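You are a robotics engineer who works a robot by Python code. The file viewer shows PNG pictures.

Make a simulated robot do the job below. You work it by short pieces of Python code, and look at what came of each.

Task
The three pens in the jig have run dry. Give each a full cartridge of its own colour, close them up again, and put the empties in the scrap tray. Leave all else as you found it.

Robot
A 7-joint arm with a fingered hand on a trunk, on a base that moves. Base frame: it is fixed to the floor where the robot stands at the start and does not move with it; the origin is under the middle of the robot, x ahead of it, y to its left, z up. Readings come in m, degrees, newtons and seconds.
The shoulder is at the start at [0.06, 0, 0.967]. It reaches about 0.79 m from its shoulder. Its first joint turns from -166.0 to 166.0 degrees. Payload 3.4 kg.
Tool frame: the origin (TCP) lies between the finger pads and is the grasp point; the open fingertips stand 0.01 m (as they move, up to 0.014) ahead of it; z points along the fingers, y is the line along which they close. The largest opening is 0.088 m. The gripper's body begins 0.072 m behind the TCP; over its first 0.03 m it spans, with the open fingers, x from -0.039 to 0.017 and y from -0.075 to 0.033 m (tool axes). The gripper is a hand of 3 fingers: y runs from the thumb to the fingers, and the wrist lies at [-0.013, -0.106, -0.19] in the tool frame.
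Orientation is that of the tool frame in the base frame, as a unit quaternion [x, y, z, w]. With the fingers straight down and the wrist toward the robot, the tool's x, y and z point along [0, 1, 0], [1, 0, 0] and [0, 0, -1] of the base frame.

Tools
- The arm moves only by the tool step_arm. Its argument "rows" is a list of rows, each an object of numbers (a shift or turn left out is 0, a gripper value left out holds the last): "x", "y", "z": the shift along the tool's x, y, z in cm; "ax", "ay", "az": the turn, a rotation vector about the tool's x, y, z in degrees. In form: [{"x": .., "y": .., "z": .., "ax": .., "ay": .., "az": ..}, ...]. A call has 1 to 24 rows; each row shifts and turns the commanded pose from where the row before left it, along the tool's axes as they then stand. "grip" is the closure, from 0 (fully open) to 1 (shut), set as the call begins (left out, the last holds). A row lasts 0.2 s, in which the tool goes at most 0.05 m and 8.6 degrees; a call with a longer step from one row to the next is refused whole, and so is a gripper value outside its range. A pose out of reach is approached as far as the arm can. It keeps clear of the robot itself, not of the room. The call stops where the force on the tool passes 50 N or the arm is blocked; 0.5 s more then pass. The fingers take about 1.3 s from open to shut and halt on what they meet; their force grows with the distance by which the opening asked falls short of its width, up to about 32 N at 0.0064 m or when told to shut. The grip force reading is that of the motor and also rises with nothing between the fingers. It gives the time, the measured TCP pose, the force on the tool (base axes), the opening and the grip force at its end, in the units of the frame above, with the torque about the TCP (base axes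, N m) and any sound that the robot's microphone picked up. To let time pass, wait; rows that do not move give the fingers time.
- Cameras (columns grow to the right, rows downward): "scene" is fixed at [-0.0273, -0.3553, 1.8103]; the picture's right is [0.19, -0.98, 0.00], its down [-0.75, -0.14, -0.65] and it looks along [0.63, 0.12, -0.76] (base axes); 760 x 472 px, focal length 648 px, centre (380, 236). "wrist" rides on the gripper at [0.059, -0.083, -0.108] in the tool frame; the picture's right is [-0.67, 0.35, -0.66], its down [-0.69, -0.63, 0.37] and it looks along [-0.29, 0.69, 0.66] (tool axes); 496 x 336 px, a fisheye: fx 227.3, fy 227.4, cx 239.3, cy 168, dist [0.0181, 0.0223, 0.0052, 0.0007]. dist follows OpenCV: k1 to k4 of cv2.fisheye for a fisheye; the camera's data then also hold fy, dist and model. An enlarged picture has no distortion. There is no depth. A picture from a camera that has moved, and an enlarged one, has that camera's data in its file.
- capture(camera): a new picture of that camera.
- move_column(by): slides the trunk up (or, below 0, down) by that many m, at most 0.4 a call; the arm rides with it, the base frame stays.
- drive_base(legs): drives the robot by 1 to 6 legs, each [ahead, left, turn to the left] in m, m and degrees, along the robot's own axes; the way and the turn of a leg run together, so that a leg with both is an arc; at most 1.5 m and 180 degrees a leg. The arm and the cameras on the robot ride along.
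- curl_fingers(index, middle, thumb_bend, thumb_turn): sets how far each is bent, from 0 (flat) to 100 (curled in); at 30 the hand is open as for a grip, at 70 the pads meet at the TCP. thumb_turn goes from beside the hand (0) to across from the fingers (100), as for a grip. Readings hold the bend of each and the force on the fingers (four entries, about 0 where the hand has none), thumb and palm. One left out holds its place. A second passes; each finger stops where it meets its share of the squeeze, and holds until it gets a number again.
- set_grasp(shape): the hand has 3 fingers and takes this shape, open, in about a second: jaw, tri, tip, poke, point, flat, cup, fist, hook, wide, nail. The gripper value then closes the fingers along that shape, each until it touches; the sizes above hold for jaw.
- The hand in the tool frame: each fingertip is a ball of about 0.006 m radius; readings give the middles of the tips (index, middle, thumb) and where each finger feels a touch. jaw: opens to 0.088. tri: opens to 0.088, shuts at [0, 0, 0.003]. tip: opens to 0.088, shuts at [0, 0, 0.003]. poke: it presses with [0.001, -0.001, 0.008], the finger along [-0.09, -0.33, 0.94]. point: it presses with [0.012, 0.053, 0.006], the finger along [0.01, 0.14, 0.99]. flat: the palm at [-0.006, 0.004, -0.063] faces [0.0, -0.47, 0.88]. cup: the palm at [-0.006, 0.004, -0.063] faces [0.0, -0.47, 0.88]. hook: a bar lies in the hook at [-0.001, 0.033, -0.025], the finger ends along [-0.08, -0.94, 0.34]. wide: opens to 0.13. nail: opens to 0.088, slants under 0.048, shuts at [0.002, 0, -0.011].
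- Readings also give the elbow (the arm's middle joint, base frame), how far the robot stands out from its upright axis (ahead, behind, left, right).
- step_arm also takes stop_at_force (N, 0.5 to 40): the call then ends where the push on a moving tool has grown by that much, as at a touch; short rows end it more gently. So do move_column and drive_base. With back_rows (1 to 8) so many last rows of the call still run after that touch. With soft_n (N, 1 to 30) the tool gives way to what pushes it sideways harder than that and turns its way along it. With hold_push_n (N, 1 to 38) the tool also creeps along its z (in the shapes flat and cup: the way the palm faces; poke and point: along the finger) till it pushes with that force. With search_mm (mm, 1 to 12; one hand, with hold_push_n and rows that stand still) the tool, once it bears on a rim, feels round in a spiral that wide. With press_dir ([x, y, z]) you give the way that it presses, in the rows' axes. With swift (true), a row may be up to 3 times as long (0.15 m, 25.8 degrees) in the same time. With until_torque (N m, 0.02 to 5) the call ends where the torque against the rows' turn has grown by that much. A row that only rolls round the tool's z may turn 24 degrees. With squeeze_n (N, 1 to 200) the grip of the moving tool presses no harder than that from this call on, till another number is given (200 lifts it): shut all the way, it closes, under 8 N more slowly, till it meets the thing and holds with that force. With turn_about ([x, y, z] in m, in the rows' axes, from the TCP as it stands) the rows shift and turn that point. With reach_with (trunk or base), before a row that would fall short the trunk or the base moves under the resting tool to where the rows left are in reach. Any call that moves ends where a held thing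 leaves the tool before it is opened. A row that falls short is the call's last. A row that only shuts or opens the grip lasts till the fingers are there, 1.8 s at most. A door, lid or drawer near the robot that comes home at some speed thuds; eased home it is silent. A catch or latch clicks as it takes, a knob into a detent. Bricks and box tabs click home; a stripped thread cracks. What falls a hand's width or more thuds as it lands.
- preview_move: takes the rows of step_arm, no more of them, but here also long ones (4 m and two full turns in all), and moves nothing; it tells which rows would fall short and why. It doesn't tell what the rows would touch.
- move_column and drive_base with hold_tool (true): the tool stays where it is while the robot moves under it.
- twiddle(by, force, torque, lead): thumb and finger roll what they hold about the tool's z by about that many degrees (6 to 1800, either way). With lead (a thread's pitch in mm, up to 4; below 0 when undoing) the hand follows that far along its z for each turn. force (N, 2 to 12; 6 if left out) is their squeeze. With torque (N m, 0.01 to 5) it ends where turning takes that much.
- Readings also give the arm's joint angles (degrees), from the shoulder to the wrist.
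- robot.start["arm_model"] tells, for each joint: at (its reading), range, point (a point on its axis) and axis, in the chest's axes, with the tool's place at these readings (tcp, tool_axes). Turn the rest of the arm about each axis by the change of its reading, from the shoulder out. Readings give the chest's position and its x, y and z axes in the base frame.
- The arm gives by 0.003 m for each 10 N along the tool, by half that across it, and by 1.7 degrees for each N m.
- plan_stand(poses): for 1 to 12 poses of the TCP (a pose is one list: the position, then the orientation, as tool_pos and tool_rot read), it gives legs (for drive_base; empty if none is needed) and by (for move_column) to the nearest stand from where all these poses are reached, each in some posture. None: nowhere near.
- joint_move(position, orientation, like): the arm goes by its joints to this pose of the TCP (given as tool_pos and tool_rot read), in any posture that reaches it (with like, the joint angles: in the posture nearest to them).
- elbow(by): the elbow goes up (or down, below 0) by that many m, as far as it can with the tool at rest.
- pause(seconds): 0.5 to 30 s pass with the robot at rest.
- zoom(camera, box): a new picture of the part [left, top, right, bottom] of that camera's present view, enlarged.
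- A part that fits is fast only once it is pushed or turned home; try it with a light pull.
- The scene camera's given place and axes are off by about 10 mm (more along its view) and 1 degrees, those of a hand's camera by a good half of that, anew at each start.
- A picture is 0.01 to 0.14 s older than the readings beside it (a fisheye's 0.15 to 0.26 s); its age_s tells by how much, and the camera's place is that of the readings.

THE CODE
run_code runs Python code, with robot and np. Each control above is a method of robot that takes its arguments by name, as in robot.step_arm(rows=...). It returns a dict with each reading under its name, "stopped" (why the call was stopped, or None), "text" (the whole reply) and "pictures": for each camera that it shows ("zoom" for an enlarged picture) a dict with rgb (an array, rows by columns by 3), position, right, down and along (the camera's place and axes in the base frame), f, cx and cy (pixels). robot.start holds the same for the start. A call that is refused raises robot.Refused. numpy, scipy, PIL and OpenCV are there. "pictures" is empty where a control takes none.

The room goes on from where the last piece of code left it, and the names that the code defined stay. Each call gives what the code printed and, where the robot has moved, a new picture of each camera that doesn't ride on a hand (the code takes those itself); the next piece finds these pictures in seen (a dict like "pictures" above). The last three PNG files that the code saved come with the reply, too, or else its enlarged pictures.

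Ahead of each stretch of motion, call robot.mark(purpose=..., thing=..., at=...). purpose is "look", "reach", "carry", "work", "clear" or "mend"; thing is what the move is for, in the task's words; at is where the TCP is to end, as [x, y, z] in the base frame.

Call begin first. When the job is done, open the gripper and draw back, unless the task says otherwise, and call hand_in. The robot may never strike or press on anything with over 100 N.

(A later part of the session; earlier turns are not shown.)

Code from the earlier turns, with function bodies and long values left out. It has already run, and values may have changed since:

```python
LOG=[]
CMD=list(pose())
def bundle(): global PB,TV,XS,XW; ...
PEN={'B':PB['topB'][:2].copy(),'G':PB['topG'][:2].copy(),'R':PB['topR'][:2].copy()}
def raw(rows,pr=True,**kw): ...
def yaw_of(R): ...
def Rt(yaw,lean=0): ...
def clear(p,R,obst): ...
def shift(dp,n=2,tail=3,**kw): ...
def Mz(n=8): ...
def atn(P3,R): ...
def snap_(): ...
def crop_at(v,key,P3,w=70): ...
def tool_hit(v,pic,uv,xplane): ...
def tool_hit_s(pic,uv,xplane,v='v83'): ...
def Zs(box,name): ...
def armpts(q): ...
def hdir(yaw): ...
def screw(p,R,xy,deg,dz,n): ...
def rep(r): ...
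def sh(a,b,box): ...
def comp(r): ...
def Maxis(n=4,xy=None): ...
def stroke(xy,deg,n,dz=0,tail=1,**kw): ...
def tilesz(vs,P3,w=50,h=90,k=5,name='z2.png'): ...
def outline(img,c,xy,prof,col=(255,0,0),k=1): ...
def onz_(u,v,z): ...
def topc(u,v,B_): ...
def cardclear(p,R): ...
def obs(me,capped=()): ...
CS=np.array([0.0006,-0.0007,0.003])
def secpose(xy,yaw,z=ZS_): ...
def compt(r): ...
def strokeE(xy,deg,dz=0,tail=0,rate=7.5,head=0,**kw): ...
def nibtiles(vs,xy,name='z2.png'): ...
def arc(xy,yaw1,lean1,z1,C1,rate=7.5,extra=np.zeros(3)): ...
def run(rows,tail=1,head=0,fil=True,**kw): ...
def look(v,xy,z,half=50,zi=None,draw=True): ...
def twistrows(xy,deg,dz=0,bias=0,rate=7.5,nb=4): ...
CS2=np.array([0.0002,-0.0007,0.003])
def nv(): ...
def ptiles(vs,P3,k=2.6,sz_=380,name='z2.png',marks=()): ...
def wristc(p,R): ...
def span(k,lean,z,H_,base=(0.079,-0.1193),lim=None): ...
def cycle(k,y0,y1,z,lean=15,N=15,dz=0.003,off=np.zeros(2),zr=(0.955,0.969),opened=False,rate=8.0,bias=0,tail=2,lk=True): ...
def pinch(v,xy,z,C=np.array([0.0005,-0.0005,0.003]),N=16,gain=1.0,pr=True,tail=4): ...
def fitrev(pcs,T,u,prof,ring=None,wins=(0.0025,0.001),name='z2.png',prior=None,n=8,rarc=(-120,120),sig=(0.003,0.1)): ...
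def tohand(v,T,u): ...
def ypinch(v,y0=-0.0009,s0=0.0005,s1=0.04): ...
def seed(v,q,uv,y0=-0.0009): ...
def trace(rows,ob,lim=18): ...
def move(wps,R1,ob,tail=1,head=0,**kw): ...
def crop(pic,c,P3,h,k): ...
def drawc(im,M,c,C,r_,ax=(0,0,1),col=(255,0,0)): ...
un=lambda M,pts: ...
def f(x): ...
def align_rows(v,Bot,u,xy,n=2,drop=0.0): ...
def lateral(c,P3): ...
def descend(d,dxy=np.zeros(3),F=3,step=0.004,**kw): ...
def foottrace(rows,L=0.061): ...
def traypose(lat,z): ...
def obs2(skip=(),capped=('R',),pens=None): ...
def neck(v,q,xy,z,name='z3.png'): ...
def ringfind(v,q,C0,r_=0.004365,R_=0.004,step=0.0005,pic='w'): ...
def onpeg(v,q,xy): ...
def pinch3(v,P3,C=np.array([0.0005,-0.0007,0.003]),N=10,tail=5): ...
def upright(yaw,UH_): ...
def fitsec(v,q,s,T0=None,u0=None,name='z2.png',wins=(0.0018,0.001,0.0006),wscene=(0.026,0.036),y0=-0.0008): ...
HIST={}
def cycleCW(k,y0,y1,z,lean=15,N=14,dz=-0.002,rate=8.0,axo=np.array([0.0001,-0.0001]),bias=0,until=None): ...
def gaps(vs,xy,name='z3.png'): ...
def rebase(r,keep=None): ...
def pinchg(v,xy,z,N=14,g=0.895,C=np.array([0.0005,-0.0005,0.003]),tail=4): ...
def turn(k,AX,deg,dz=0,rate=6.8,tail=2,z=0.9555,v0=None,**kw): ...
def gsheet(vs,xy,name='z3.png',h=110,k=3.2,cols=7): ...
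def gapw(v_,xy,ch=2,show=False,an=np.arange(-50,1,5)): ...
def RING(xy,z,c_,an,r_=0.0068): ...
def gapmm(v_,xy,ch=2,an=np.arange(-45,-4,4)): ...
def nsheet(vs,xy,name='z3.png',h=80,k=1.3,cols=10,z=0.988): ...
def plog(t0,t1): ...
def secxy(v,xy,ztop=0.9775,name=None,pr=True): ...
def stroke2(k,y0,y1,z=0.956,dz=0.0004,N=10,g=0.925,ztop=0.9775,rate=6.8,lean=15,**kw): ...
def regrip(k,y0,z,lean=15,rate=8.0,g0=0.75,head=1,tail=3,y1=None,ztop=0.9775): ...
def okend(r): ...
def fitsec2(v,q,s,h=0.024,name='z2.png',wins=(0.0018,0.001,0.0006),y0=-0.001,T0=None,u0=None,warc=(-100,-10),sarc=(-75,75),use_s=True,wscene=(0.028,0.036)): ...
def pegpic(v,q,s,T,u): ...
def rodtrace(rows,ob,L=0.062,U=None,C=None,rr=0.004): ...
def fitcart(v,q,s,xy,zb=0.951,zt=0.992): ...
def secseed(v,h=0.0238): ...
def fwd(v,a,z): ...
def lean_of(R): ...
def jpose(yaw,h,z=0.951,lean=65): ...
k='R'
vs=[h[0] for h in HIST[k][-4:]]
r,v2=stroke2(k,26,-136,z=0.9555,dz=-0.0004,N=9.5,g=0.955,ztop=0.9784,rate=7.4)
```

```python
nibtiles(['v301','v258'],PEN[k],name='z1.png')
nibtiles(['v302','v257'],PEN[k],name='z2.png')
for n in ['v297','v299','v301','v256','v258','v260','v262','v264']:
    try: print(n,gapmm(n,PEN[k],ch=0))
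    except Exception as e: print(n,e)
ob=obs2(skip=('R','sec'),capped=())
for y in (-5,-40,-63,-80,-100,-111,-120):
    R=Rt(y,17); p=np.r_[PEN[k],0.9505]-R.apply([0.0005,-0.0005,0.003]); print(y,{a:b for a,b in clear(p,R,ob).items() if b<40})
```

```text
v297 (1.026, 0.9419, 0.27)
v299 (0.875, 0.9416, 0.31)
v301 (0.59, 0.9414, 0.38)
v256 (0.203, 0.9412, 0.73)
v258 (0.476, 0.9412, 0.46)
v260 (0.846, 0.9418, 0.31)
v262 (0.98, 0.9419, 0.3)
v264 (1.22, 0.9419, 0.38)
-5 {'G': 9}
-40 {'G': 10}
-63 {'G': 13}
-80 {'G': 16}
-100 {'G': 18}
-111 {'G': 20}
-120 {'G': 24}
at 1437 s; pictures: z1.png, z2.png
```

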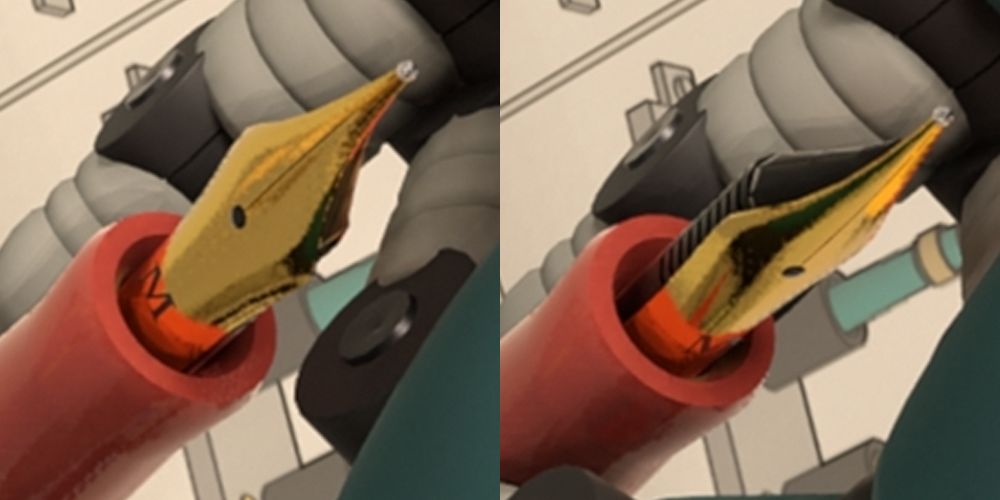

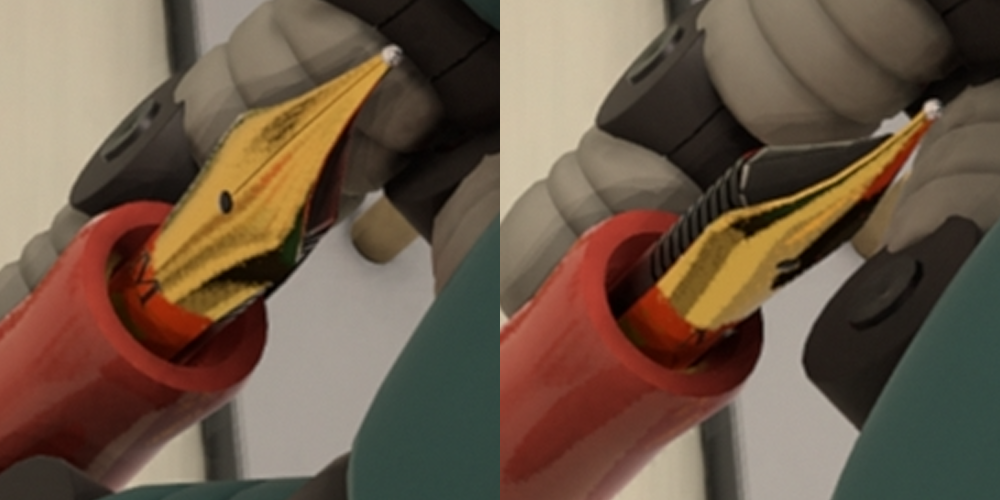

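```python
r,v2=stroke2(k,26,-122,z=0.9550,dz=-0.0004,N=9.5,g=0.955,ztop=0.9780,rate=7.0,until_torque=0.06)
print(okend(r) if r else None, r['stopped'])
gaps([HIST[k][-1][0],'v256',v2,'v251'],PEN[k])
```

```text
t 1443.0 yaw 26 Fh -0.8 Fy -0.2 Fz 0.8 p [0.6487, -0.3207, 0.9577] ff [0.1, 0.0, 0.0] Mz 0.01 tips [[-0.6, 17.2, 2.7], [0.0, -17.0, 3.4]]  
   reading-cmd [-1.3 -1.5 -0.1] [-0.07 -0.05 -0.05]
resect ['rdot', 'gdot'] [1.35, 1.33] [ 0.6485 -0.3186  0.9575] [-0.4  1.3 -0.1] [ 0.04  0.   -0.06] res [ 1.4 -0.7 -2.   0.2]
v303 TV-CMD [-1.2  0.9 -0.3] inhand [-0.79  0.35  2.42]
v303 ring lat 0.43 along 0.07
shift [ 1.3 -0.5  0. ] t 1444.4 yaw 26 Fh 0.1 Fy -1.0 Fz 0.2 p [0.6482, -0.3208, 0.9574] ff [6.8, 0.0, 8.4] Mz 0.03 tips [[1.3, 9.2, 3.2], [0.7, -11.5, 1.9]]   gap 0.0116 gf 9.9
t 1450.3 yaw -122 Fh 2.8 Fy 1.5 Fz 2.8 p [0.6477, -0.3178, 0.9569] ff [9.6, 0.0, 7.9] Mz -0.01 tips [[1.0, 10.0, 2.9], [1.5, -10.6, 2.5]]  
resect ['rdot'] [1.19] [ 0.6477 -0.3182  0.957 ] [-0.2  0.2  0. ] [ 0.  0. -0.] res [0.1 0.1]
v304 TV-CMD [-0.2  0.2 -0.3] inhand [ 0.65 -0.31  2.3 ]
True None
at 1450 s; pictures: scene, z1.png, z2.png, z3.png
```

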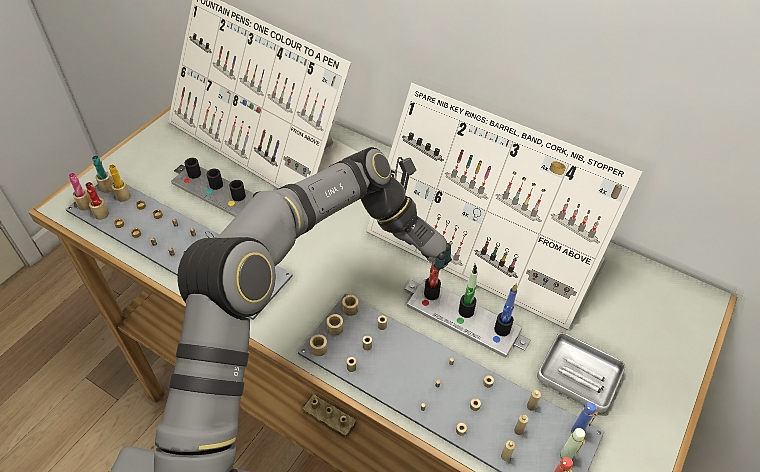

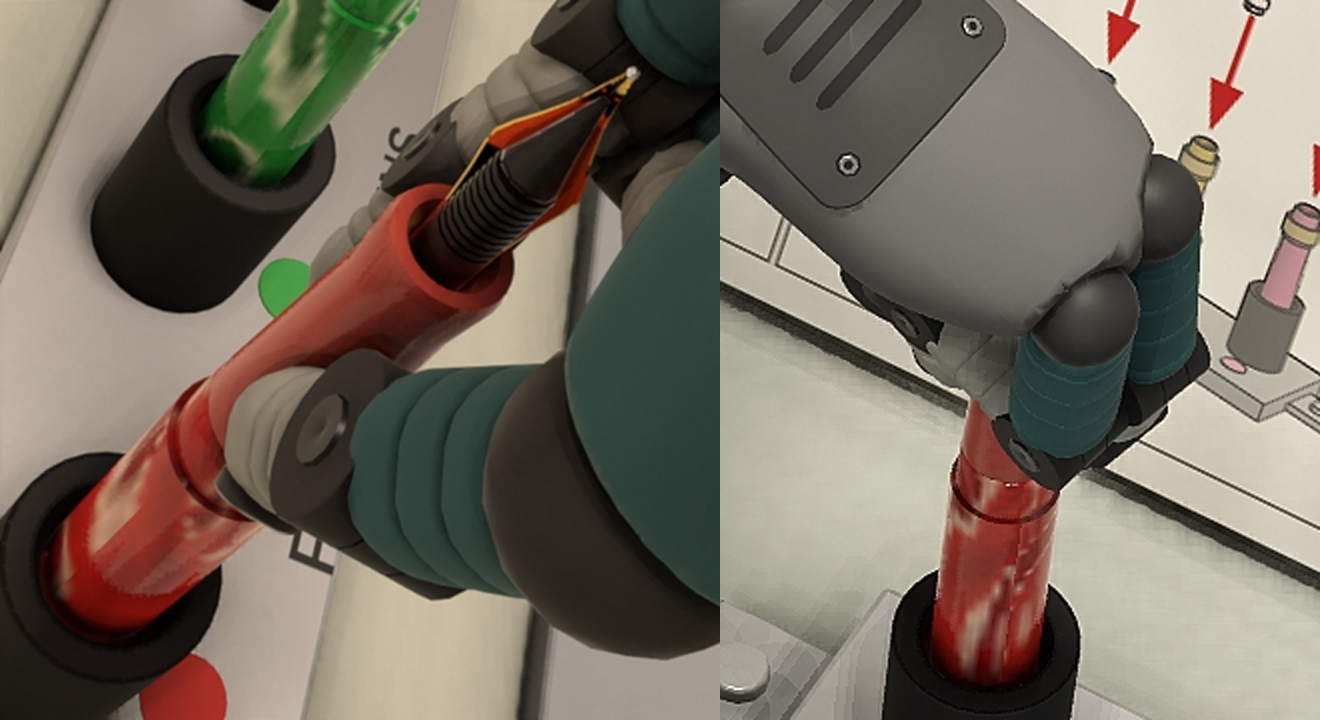

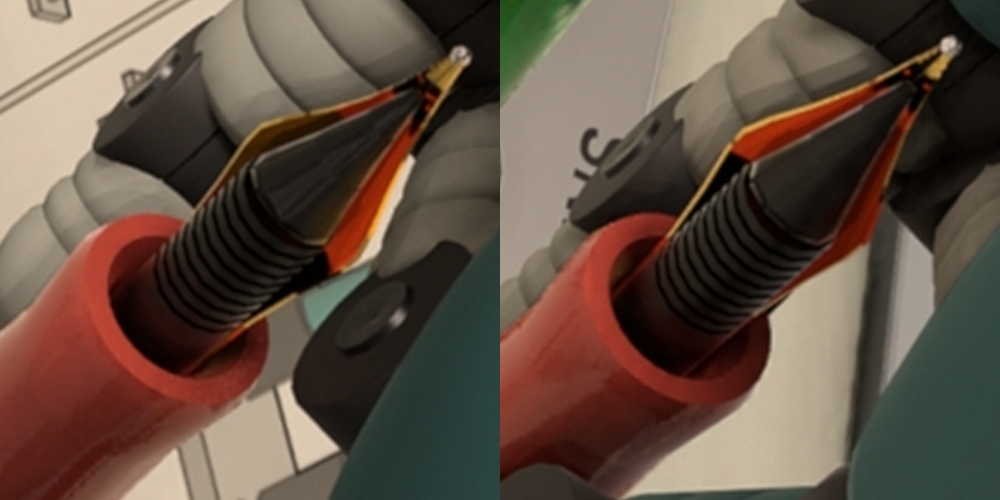

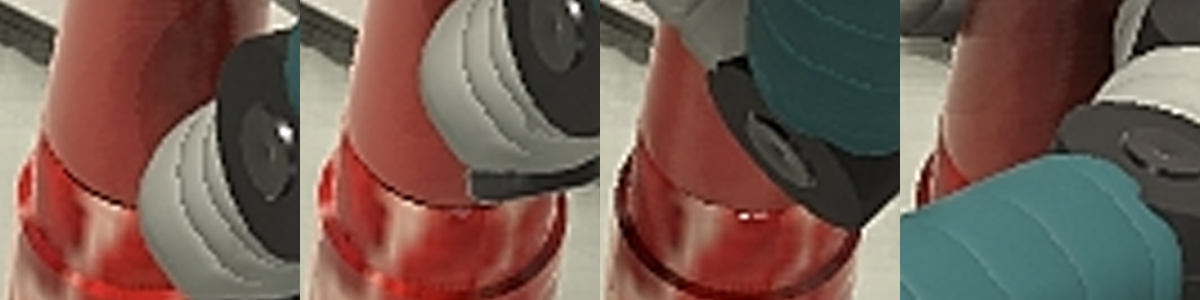

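```python
v,a=regrip(k,-15,0.9505,lean=17,y1=-100,ztop=0.9776)
assert np.linalg.norm(a-PEN[k])<0.0015
AX,r=pinchg(v,a,0.9505,N=15,g=0.97,tail=5)
F=np.array(r.get('mean force') or r['wrist_force']); print(F)
if np.linalg.norm(F[:2])<2.5 and r['finger forces'][4]>6:
    r,v2=turn(k,AX,-50,rate=5,until_torque=0.05,tail=3,z=0.9505,v0=v)
    print(r['stopped'],r['moment'],r.get('mean force'))
```

```text
t 1455.0 yaw -15 Fh 0.4 Fy 0.3 Fz 0.3 p [0.6486, -0.321, 0.9525] ff [0.0, 0.0, 0.0] Mz 0.01 tips [[-0.2, 17.3, 4.0], [0.0, -17.6, 2.0]]  
   reading-cmd [-0.7 -1.2 -0.8] [0.33 0.11 0.23]
resect ['rdot', 'gdot'] [1.32, 1.32] [ 0.649  -0.3191  0.9527] [ 0.   1.1 -0.4] [ 0.03 -0.   -0.01] res [-0.3 -0.  -0.4 -0.1]
v305 TV-CMD [-0.1  1.  -0.5] inhand [-0.21 -0.23  2.2 ]
v305 ring lat -0.14 along 0.15
shift [-0.  -1.1  0. ] t 1456.8 yaw -15 Fh 0.5 Fy 1.5 Fz 0.5 p [0.6505, -0.3212, 0.9522] ff [14.8, 0.0, 11.7] Mz -0.02 tips [[-0.2, 7.9, 3.5], [0.4, -11.0, 2.5]]   gap 0.0041 gf 9.4
[1.58 0.07 0.46]
t 1461.1 yaw -65 Fh 1.5 Fy 3.3 Fz -0.6 p [0.6482, -0.3204, 0.9542] ff [14.3, 0.1, 11.3] Mz 0.0 tips [[0.3, 9.4, 3.7], [2.1, -9.6, 2.2]]  
resect ['gdot'] [1.35] [ 0.6485 -0.3195  0.9528] [ 0.1  0.8 -0.5] [ 0.02 -0.01 -0.01] res [-0.6  0.3]
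v306 TV-CMD [ 0.6  0.5 -0.2] inhand [ 0.04 -0.61  2.41]
None [-0.05, -0.02, 0.0] [2.72, -2.32, -0.56]
at 1461 s; pictures: scene, z1.png, z2.png
```

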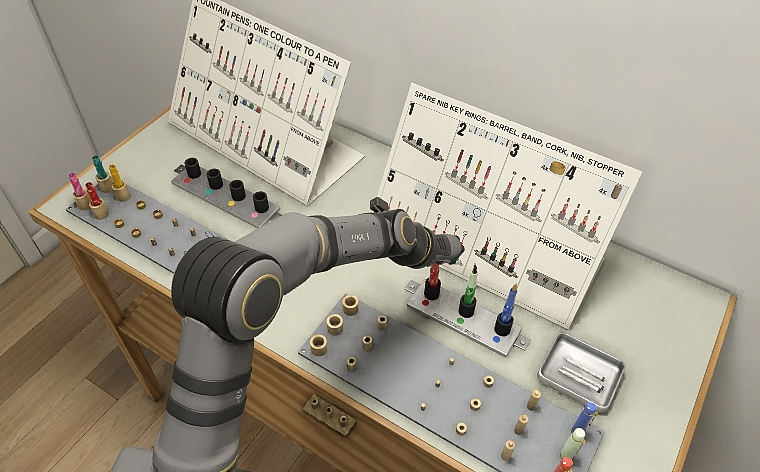

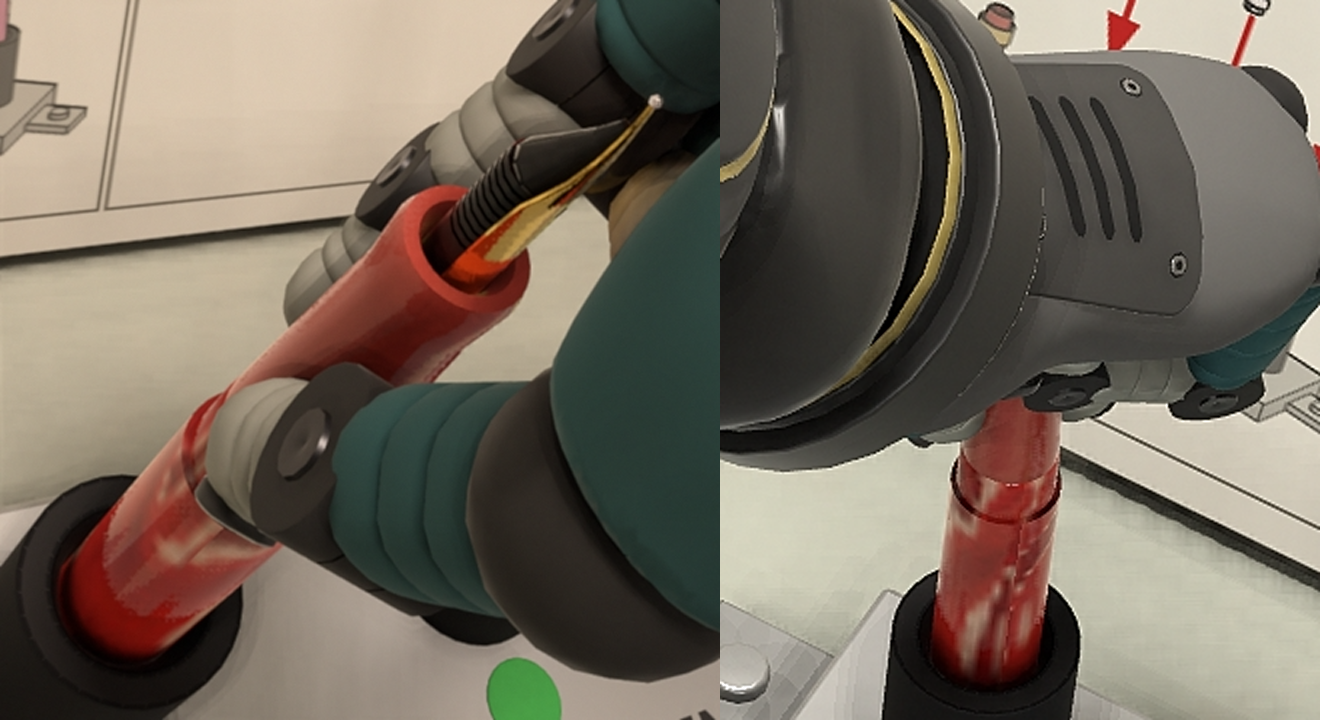

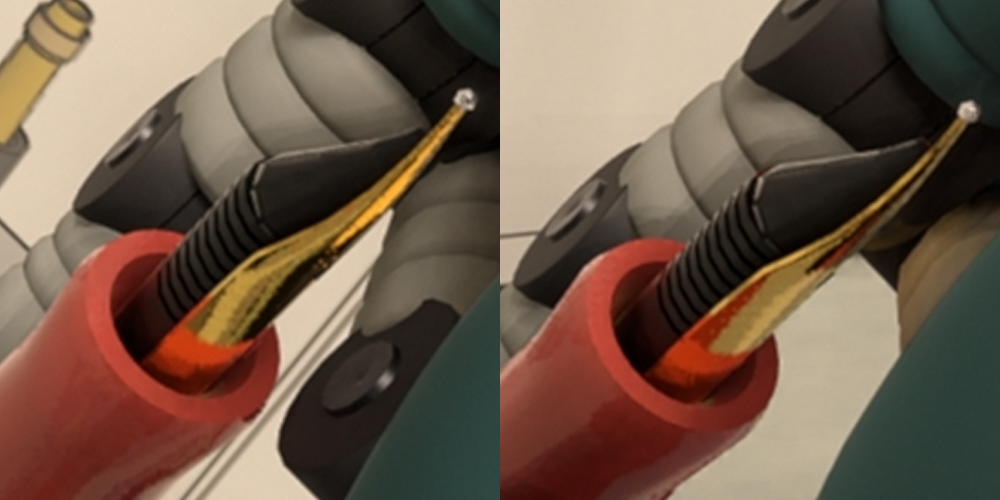

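```python
d=np.array([0.0008,-0.0007,0])
r=shift(d,n=1,tail=4,pr=False,grip=1.0,squeeze_n=26); print(compt(r),r.get('mean force'))
AX=AX+d[:2]*0.6
F=np.array(r.get('mean force') or r['wrist_force'])
if np.linalg.norm(F[:2])<3.5 and r['finger forces'][4]>12:
    r,v3=turn(k,AX,-55,rate=3.4,until_torque=0.08,tail=2,z=0.9505,v0=v2)
    print(r['stopped'],r['moment'],r.get('mean force'))
```

```text
t 1462.2 yaw -65 Fh 2.7 Fy 2.2 Fz 0.0 p [0.6493, -0.3203, 0.9537] ff [26.5, 0.1, 24.5] Mz -0.05 tips [[1.1, 8.0, 4.1], [2.1, -9.6, 2.2]]   [3.34, -0.87, 0.04]
t 1468.1 yaw -120 Fh 17.2 Fy 3.7 Fz -1.5 p [0.6517, -0.3254, 0.9527] ff [31.4, 0.0, 5.0] Mz 0.01 tips [[1.4, -2.6, 1.3], [8.0, -0.2, -0.6]]  
resect ['rdot'] [1.16] [ 0.6522 -0.3238  0.9522] [ 2.2 -1.4 -0.6] [-0.03 -0.05  0.  ] res [-1.5 -0.7]
v307 TV-CMD [ 4.3 -4.2 -0.8] inhand [-5.74 -2.81  0.01]
None [-0.07, 0.08, 0.01] [13.05, -11.8, -1.5]
at 1468 s; pictures: scene, z1.png, z2.png
```

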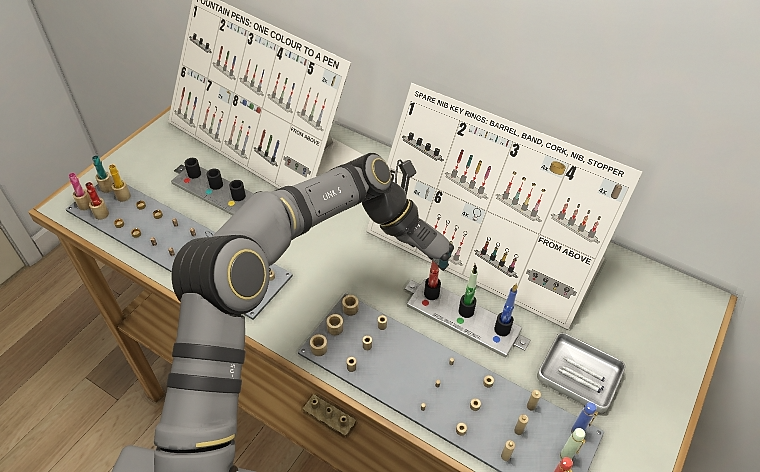

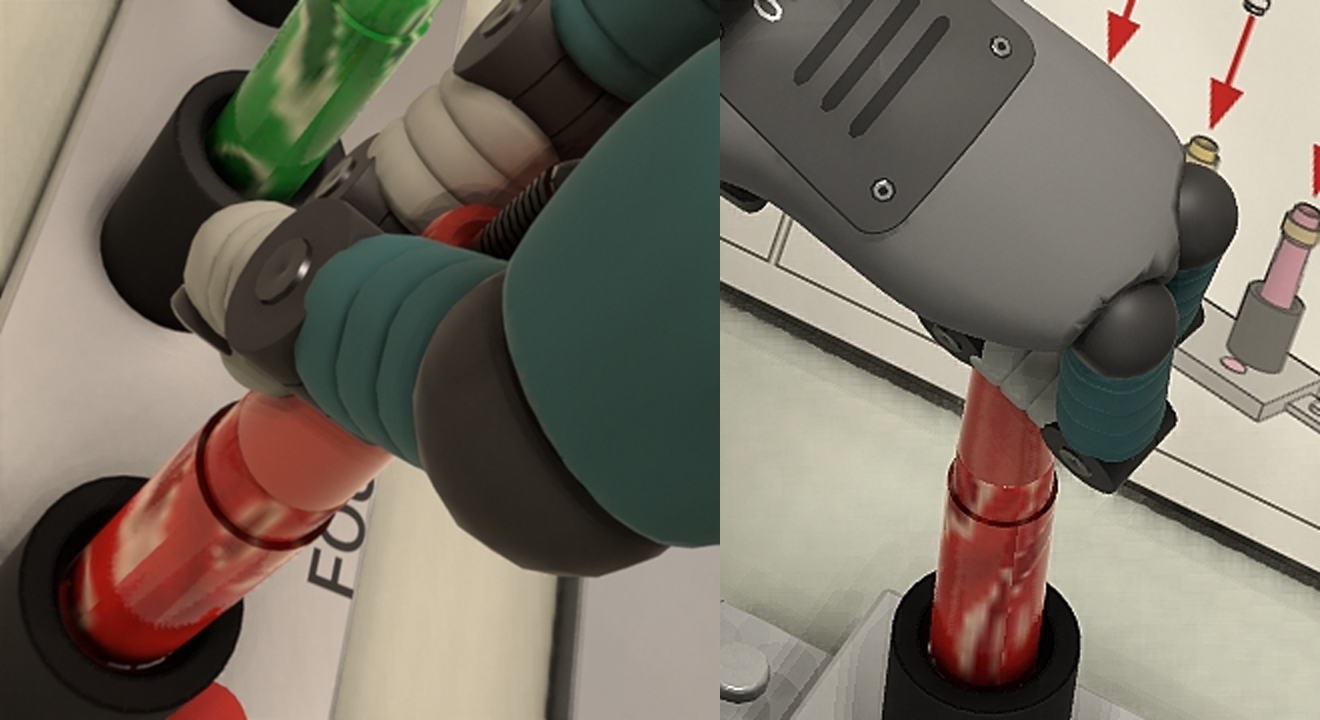

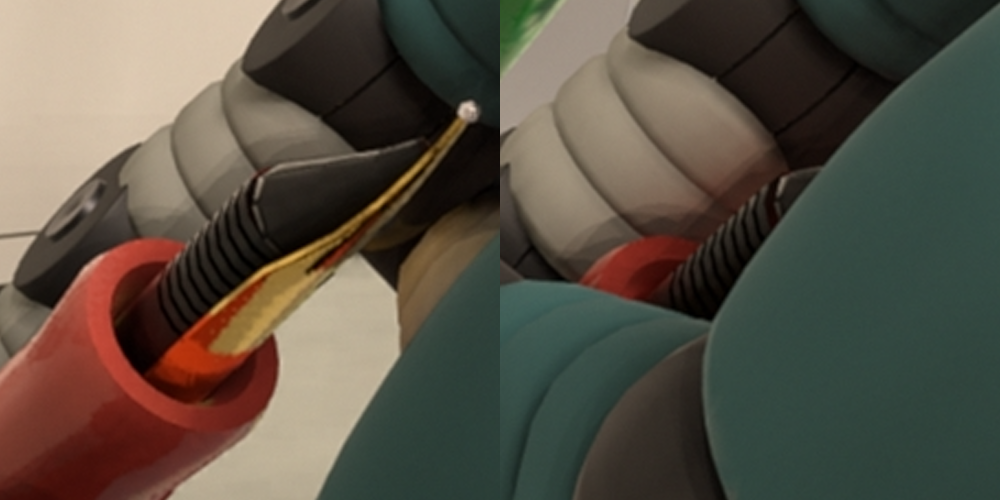

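```python
hh=np.array([13.05,-11.8,0]); hh/=np.linalg.norm(hh)
robot.mark(purpose='mend',thing='grip section of the red pen',at=(CMD[0]+hh*0.006).round(4).tolist())
r=shift(hh*0.006,n=2,tail=3,pr=False); print(compt(r),r.get('mean force'))
r=raw([{}]*5,pr=False,grip=0.73,squeeze_n=10); print(compt(r),r.get('mean force'))
v=nv(); q,s=look(v,PEN[k],0.96,zi=0.9505,draw=False)
nibtiles([v2,v],PEN[k]); gaps(['v305','v306','v307',v],PEN[k])
```

```text
t 1469.2 yaw -120 Fh 8.4 Fy 2.7 Fz -0.0 p [0.6532, -0.3261, 0.9525] ff [0.1, 0.0, 3.1] Mz 0.01 tips [[1.6, -3.2, 0.8], [8.0, -0.2, -0.6]]   [5.89, -6.52, -0.01]
t 1472.4 yaw -120 Fh -0.0 Fy 0.0 Fz 0.4 p [0.6522, -0.3261, 0.9536] ff [0.0, 1.6, 0.1] Mz 0.01 tips [[0.0, 17.9, 3.0], [-1.1, -18.8, 2.7]]   [-0.05, 0.01, 0.38]
resect ['rdot', 'gdot'] [1.13, 1.16] [ 0.6522 -0.3258  0.9528] [ 0.  -0.6 -0.6] [-0.01 -0.01 -0.06] res [-2.1 -2.2  2.3  2.6]
v308 TV-CMD [-0.2 -2.3 -0.2] inhand [-6.85 -4.62  0.27]
at 1472 s; pictures: scene, z1.png, z2.png, z3.png
```

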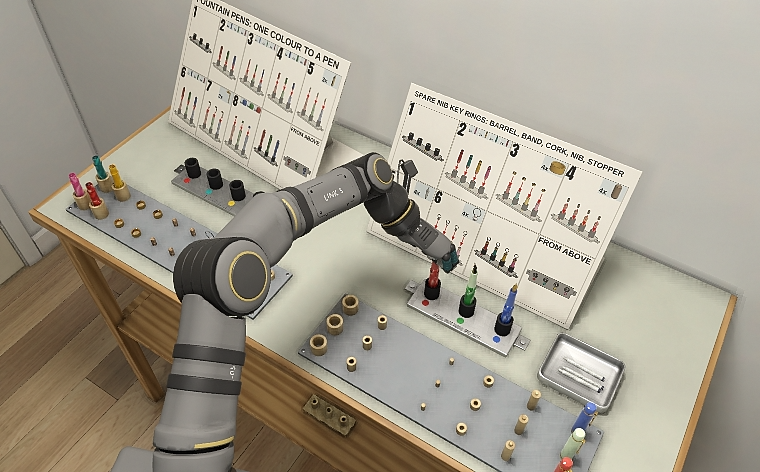

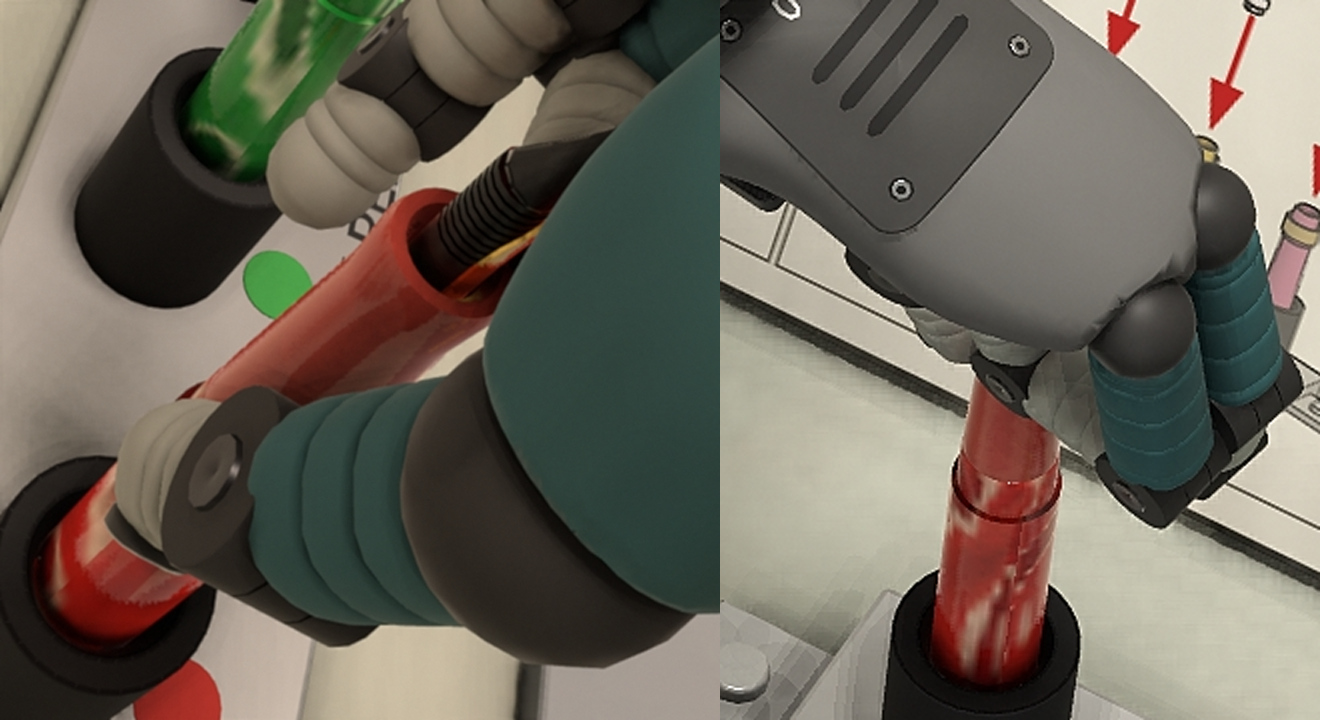

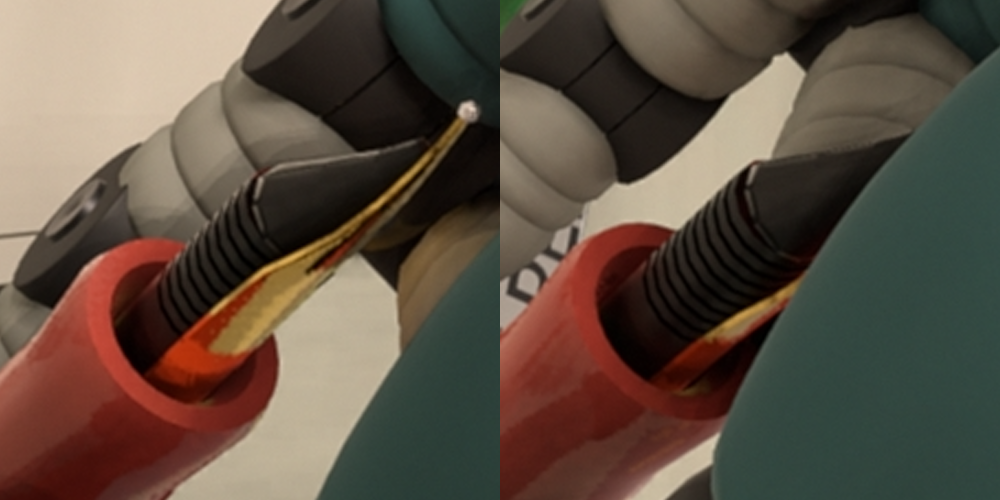

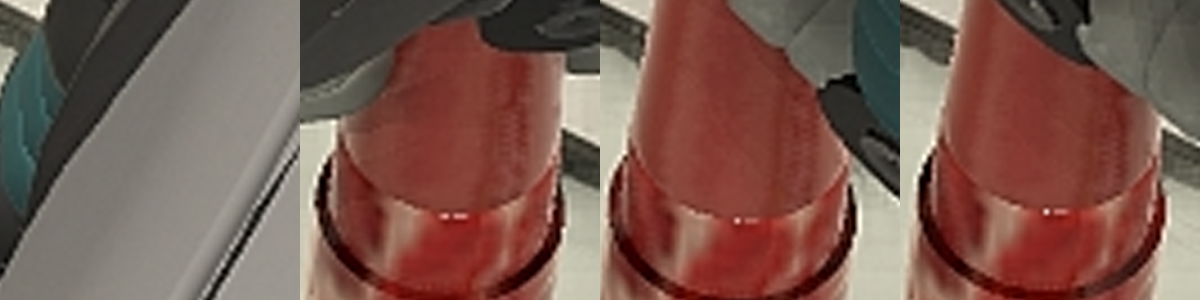

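```python
print(CS2,CS)
robot.mark(purpose='mend',thing='grip section of the red pen',at=(np.r_[PEN[k],0.9505]-Rt(-95,17).apply([0.001,-0.0005,0.003])).round(4).tolist())
rows=arc(PEN[k],-95,17,0.9505,np.array([0.001,-0.0008,0.003]),rate=5); print(len(rows))
r=run(rows,tail=5)
v=nv(); q,s=look(v,PEN[k],0.96,zi=0.9505,draw=False); a=secxy(v,PEN[k],0.9776); print(a)
nibtiles([v2,v],PEN[k])
```

```text
[ 0.0002 -0.0007  0.003 ] [ 0.0006 -0.0007  0.003 ]
6
t 1474.7 yaw -95 Fh -0.2 Fy -0.1 Fz -0.2 p [0.6482, -0.3182, 0.9536] ff [0.0, 0.0, 0.0] Mz -0.01 tips [[0.0, 17.9, 3.0], [-0.1, -18.7, 3.2]]  
   reading-cmd [1.2 1.  0.5] [0.03 0.07 0.14]
resect ['rdot'] [1.29] [ 0.6477 -0.3178  0.953 ] [ 0.3  0.9 -0.4] [ 0.02 -0.01 -0.  ] res [-0.4  0.4]
v309 TV-CMD [ 0.5  1.2 -0.2] inhand [0.45 0.71 2.7 ]
v309 ring lat -0.13 along 0.21
[ 0.6488 -0.3186]
at 1475 s; pictures: scene, z1.png, z2.png
```

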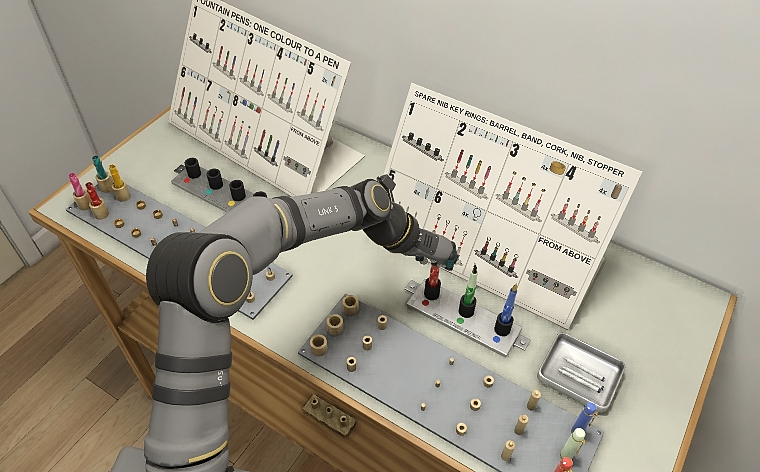

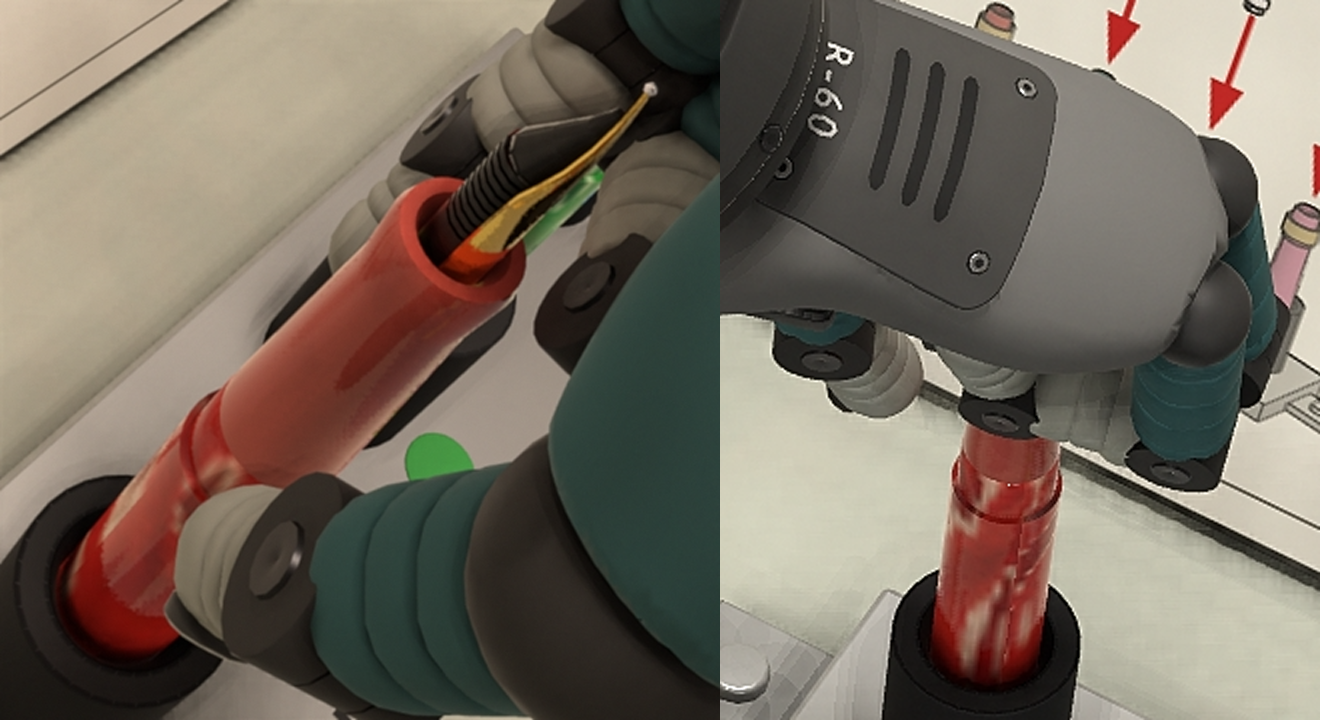

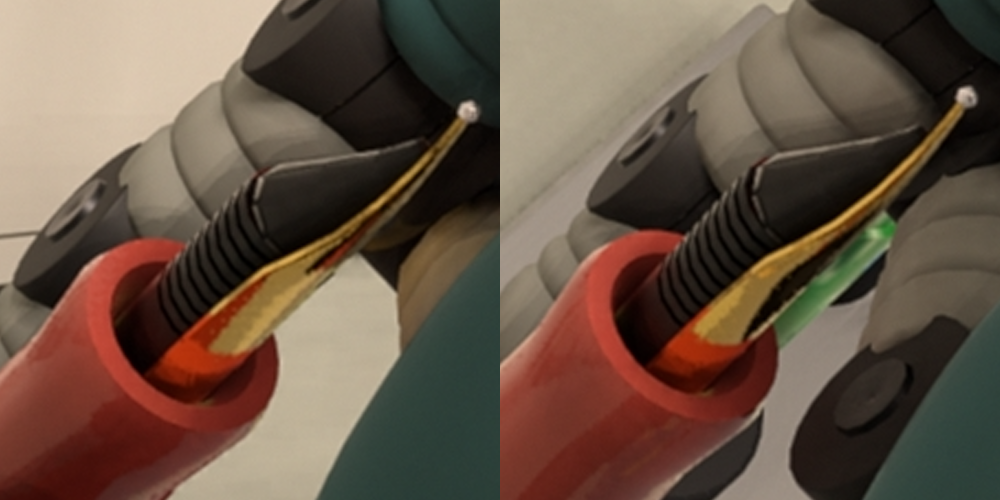

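```python
robot.mark(purpose='work',thing='grip section of the red pen',at=CMD[0].round(4).tolist())
v9=v
CMD[0]=CMD[0]+0.5*(TV[v][0]-CMD[0])
AX,r=pinchg(v,a,0.9505,N=22,g=1.0,C=np.array([0.0012,-0.0005,0.003]),tail=6)
F=np.array(r.get('mean force') or r['wrist_force']); print(F,r['moment'])
v=nv(); q,s=look(v,PEN[k],0.96,zi=0.9505,draw=False)
```

```text
shift [-1.  -1.1  0. ] t 1476.3 yaw -95 Fh -1.1 Fy -0.6 Fz 0.1 p [0.6457, -0.3194, 0.9538] ff [19.1, 0.1, 20.2] Mz -0.04 tips [[1.0, 9.4, 3.2], [0.0, -9.7, 2.1]]   gap 0.0079 gf 21.4
[-1.03  0.72  0.14] [-0.02, 0.01, -0.04]
resect ['rdot'] [1.3] [ 0.6464 -0.3181  0.9528] [ 0.   1.4 -0.5] [ 0.03 -0.   -0.01] res [-0.4  0.8]
v310 TV-CMD [-0.   1.4 -0.3] inhand [1.72 0.27 2.94]
at 1476 s; pictures: scene, z1.png
```

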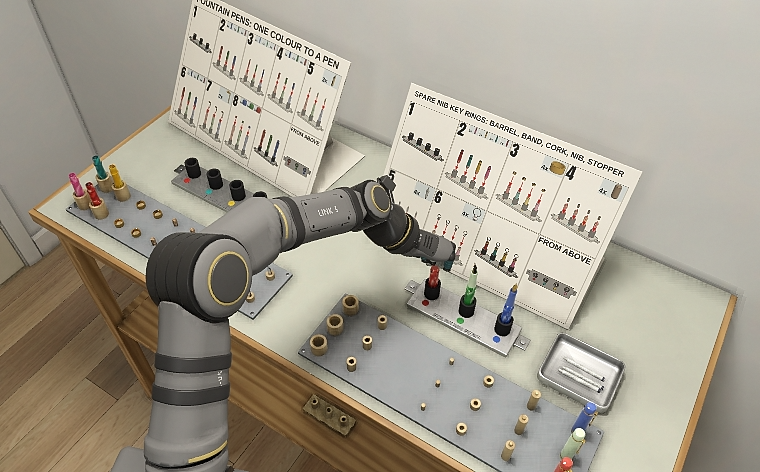

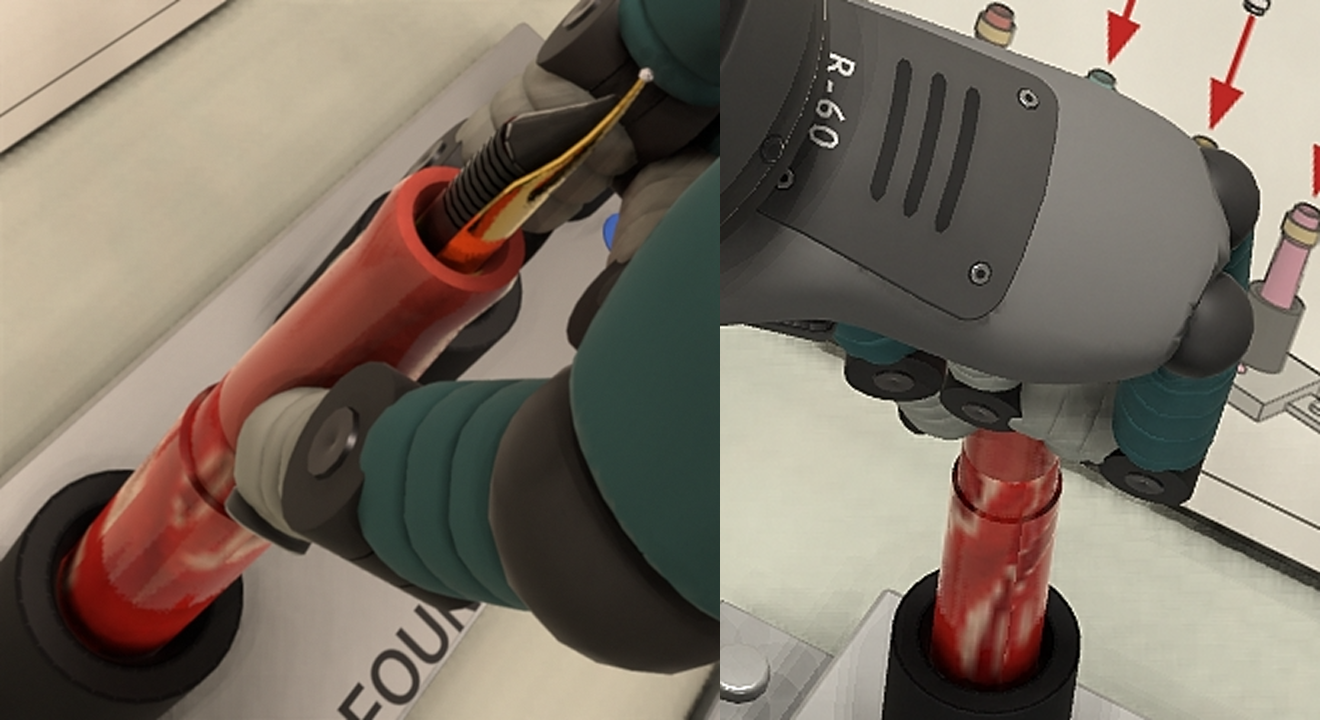

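```python
v10=v
r,v3=turn(k,AX,-16,rate=3.0,until_torque=0.075,tail=2,z=0.9505,v0=v10)
print(r['stopped'],r['moment'],r.get('mean force'))
plog(1100,1240) if False else None
```

```text
t 1478.2 yaw -111 Fh -0.9 Fy -1.7 Fz -0.1 p [0.6476, -0.3195, 0.9542] ff [19.1, 0.1, 21.1] Mz 0.04 tips [[1.0, 9.4, 3.2], [-2.3, -7.6, 1.7]]  
resect ['rdot'] [1.29] [ 0.6471 -0.318   0.9527] [ 0.3  1.1 -0.4] [ 0.02 -0.01 -0.01] res [-0.3  0.6]
v311 TV-CMD [ 0.6  1.  -0.3] inhand [ 1.22 -0.05  2.69]
None [0.04, 0.0, 0.04] [-0.22, 1.94, -0.06]
at 1478 s; pictures: scene, z1.png, z2.png
```

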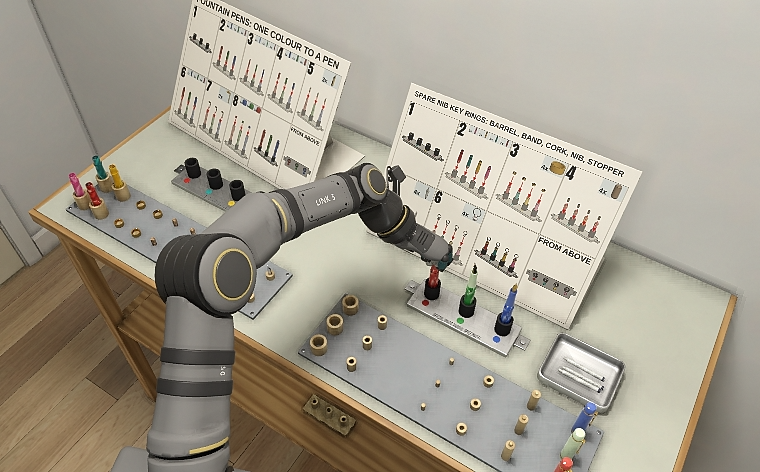

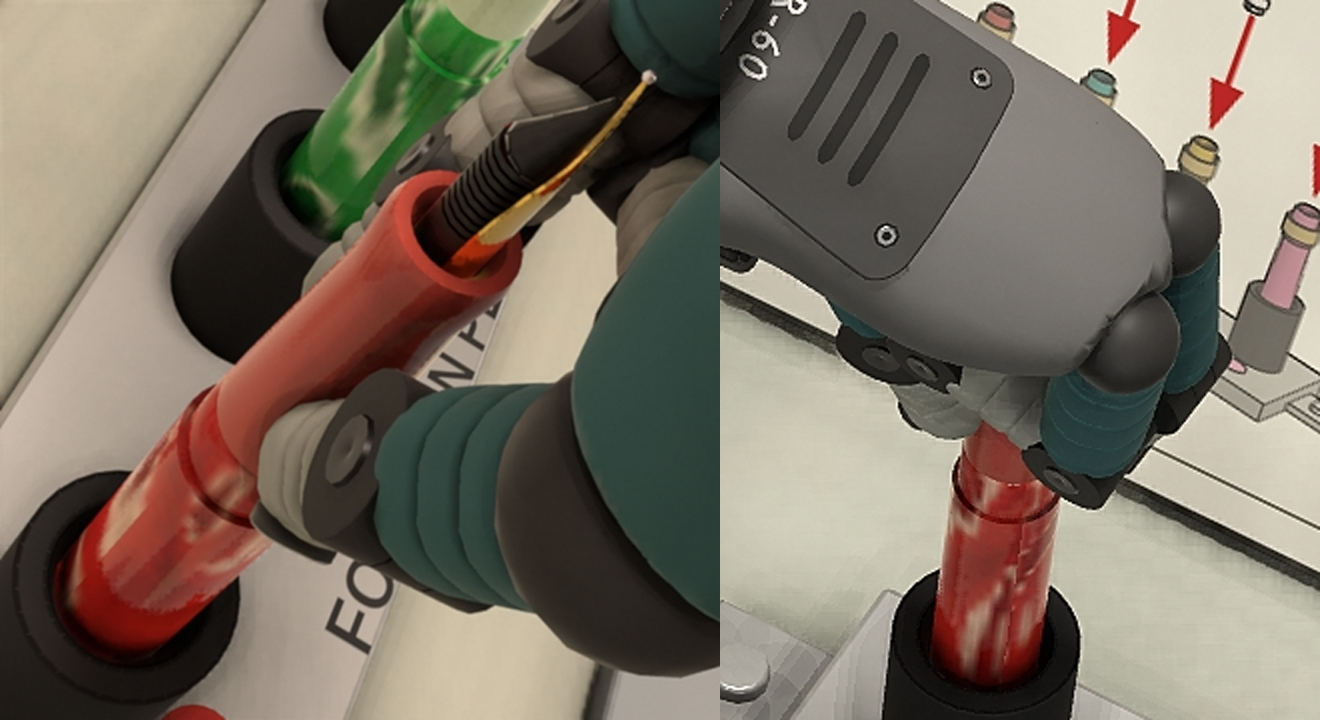

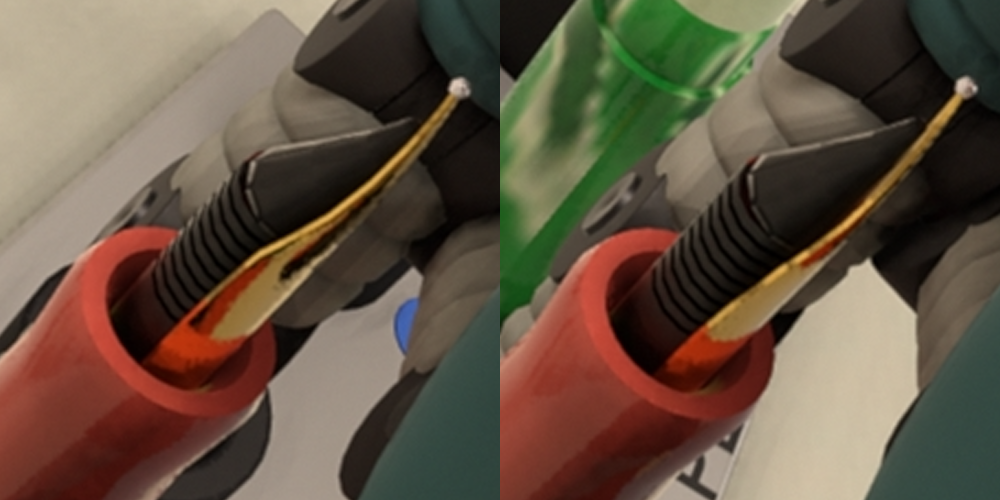

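```python
print(type(LOG),len(LOG)); print(LOG[-1] if not isinstance(LOG[-1],dict) else list(LOG[-1].keys()))
for i,e in enumerate(LOG):
    r_=e if isinstance(e,dict) else e[-1]
    if not isinstance(r_,dict): continue
    st=r_.get('stopped'); m=r_.get('moment')
    if m is not None and ((st and 'torque' in st) or abs(m[2])>0.065):
        print(i,r_['clock'],r_['tool_pos'],m,r_.get('finger forces'),(st or '')[:60])
```

```text
<class 'list'> 536
['stopped', 'text', 'clock', 'tool_pos', 'tool_rot', 'wrist_force', 'mean force', 'moment', 'finger_gap', 'grasp_force', 'shape', 'bend', 'finger forces', 'fingertips', 'touch', 'joint angles', 'elbow', "joints allow a turn about the tool's z of", 'trunk travel left (down, up)', 'robot x, y, heading', 'stands out', 'chest position', 'chest axes']
19 86.6 [0.5965, -0.4551, 0.9732] [-0.15, -0.03, -0.08] [30.7, 0.0, 0.0, 0.0, 25.7, 0.1] 
99 200.9 [0.6213, -0.3839, 0.9624] [-0.01, -0.01, -0.09] [27.0, 0.1, 0.0, 0.0, 25.1, 0.0] 
101 206.9 [0.6199, -0.3857, 0.9631] [-0.01, 0.01, -0.09] [27.0, 0.0, 0.1, 0.0, 25.6, 0.1] 
117 231.1 [0.6229, -0.3886, 0.9678] [-0.06, -0.01, -0.12] [29.0, 0.1, 0.0, 0.0, 25.0, 0.0] 
169 301.3 [0.6257, -0.3872, 0.9523] [0.01, 0.01, -0.07] [26.5, 0.0, 0.0, 0.0, 26.8, 0.1] 
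174 308.4 [0.6232, -0.389, 0.9511] [0.0, -0.05, -0.1] [28.4, 0.0, 0.0, 0.0, 28.7, 0.0] 
175 309.6 [0.6272, -0.3932, 0.9499] [-0.01, 0.0, -0.11] [20.3, 0.1, 0.0, 0.0, 0.0, 0.0] 
231 383.1 [0.5932, -0.4494, 0.9523] [0.07, -0.02, -0.07] [20.6, 11.9, 0.0, 0.0, 31.0, 0.1] 
325 701.1 [0.6067, -0.4468, 0.9583] [0.12, 0.13, 0.12] [31.5, 0.3, 0.0, 0.0, 0.0, 0.0] 
340 759.4 [0.5978, -0.4504, 0.952] [0.01, -0.02, 0.08] [26.3, 0.0, 0.0, 0.1, 25.5, 0.0] 
439 1126.8 [0.6238, -0.3856, 0.9545] [-0.06, -0.01, 0.04] [26.9, 0.1, 0.0, 0.0, 25.1, 0.0] stopped in row 16: the torque grew by the amount asked; the 
443 1138.1 [0.6474, -0.3195, 0.9499] [0.0, -0.03, -0.08] [26.7, 0.0, 0.1, 0.0, 26.2, 0.0] 
449 1156.5 [0.6456, -0.3199, 0.9518] [-0.01, 0.05, -0.07] [19.9, 10.3, 0.0, 0.0, 27.9, 0.0]
at 1478 s; pictures: none, as the robot has not moved
```

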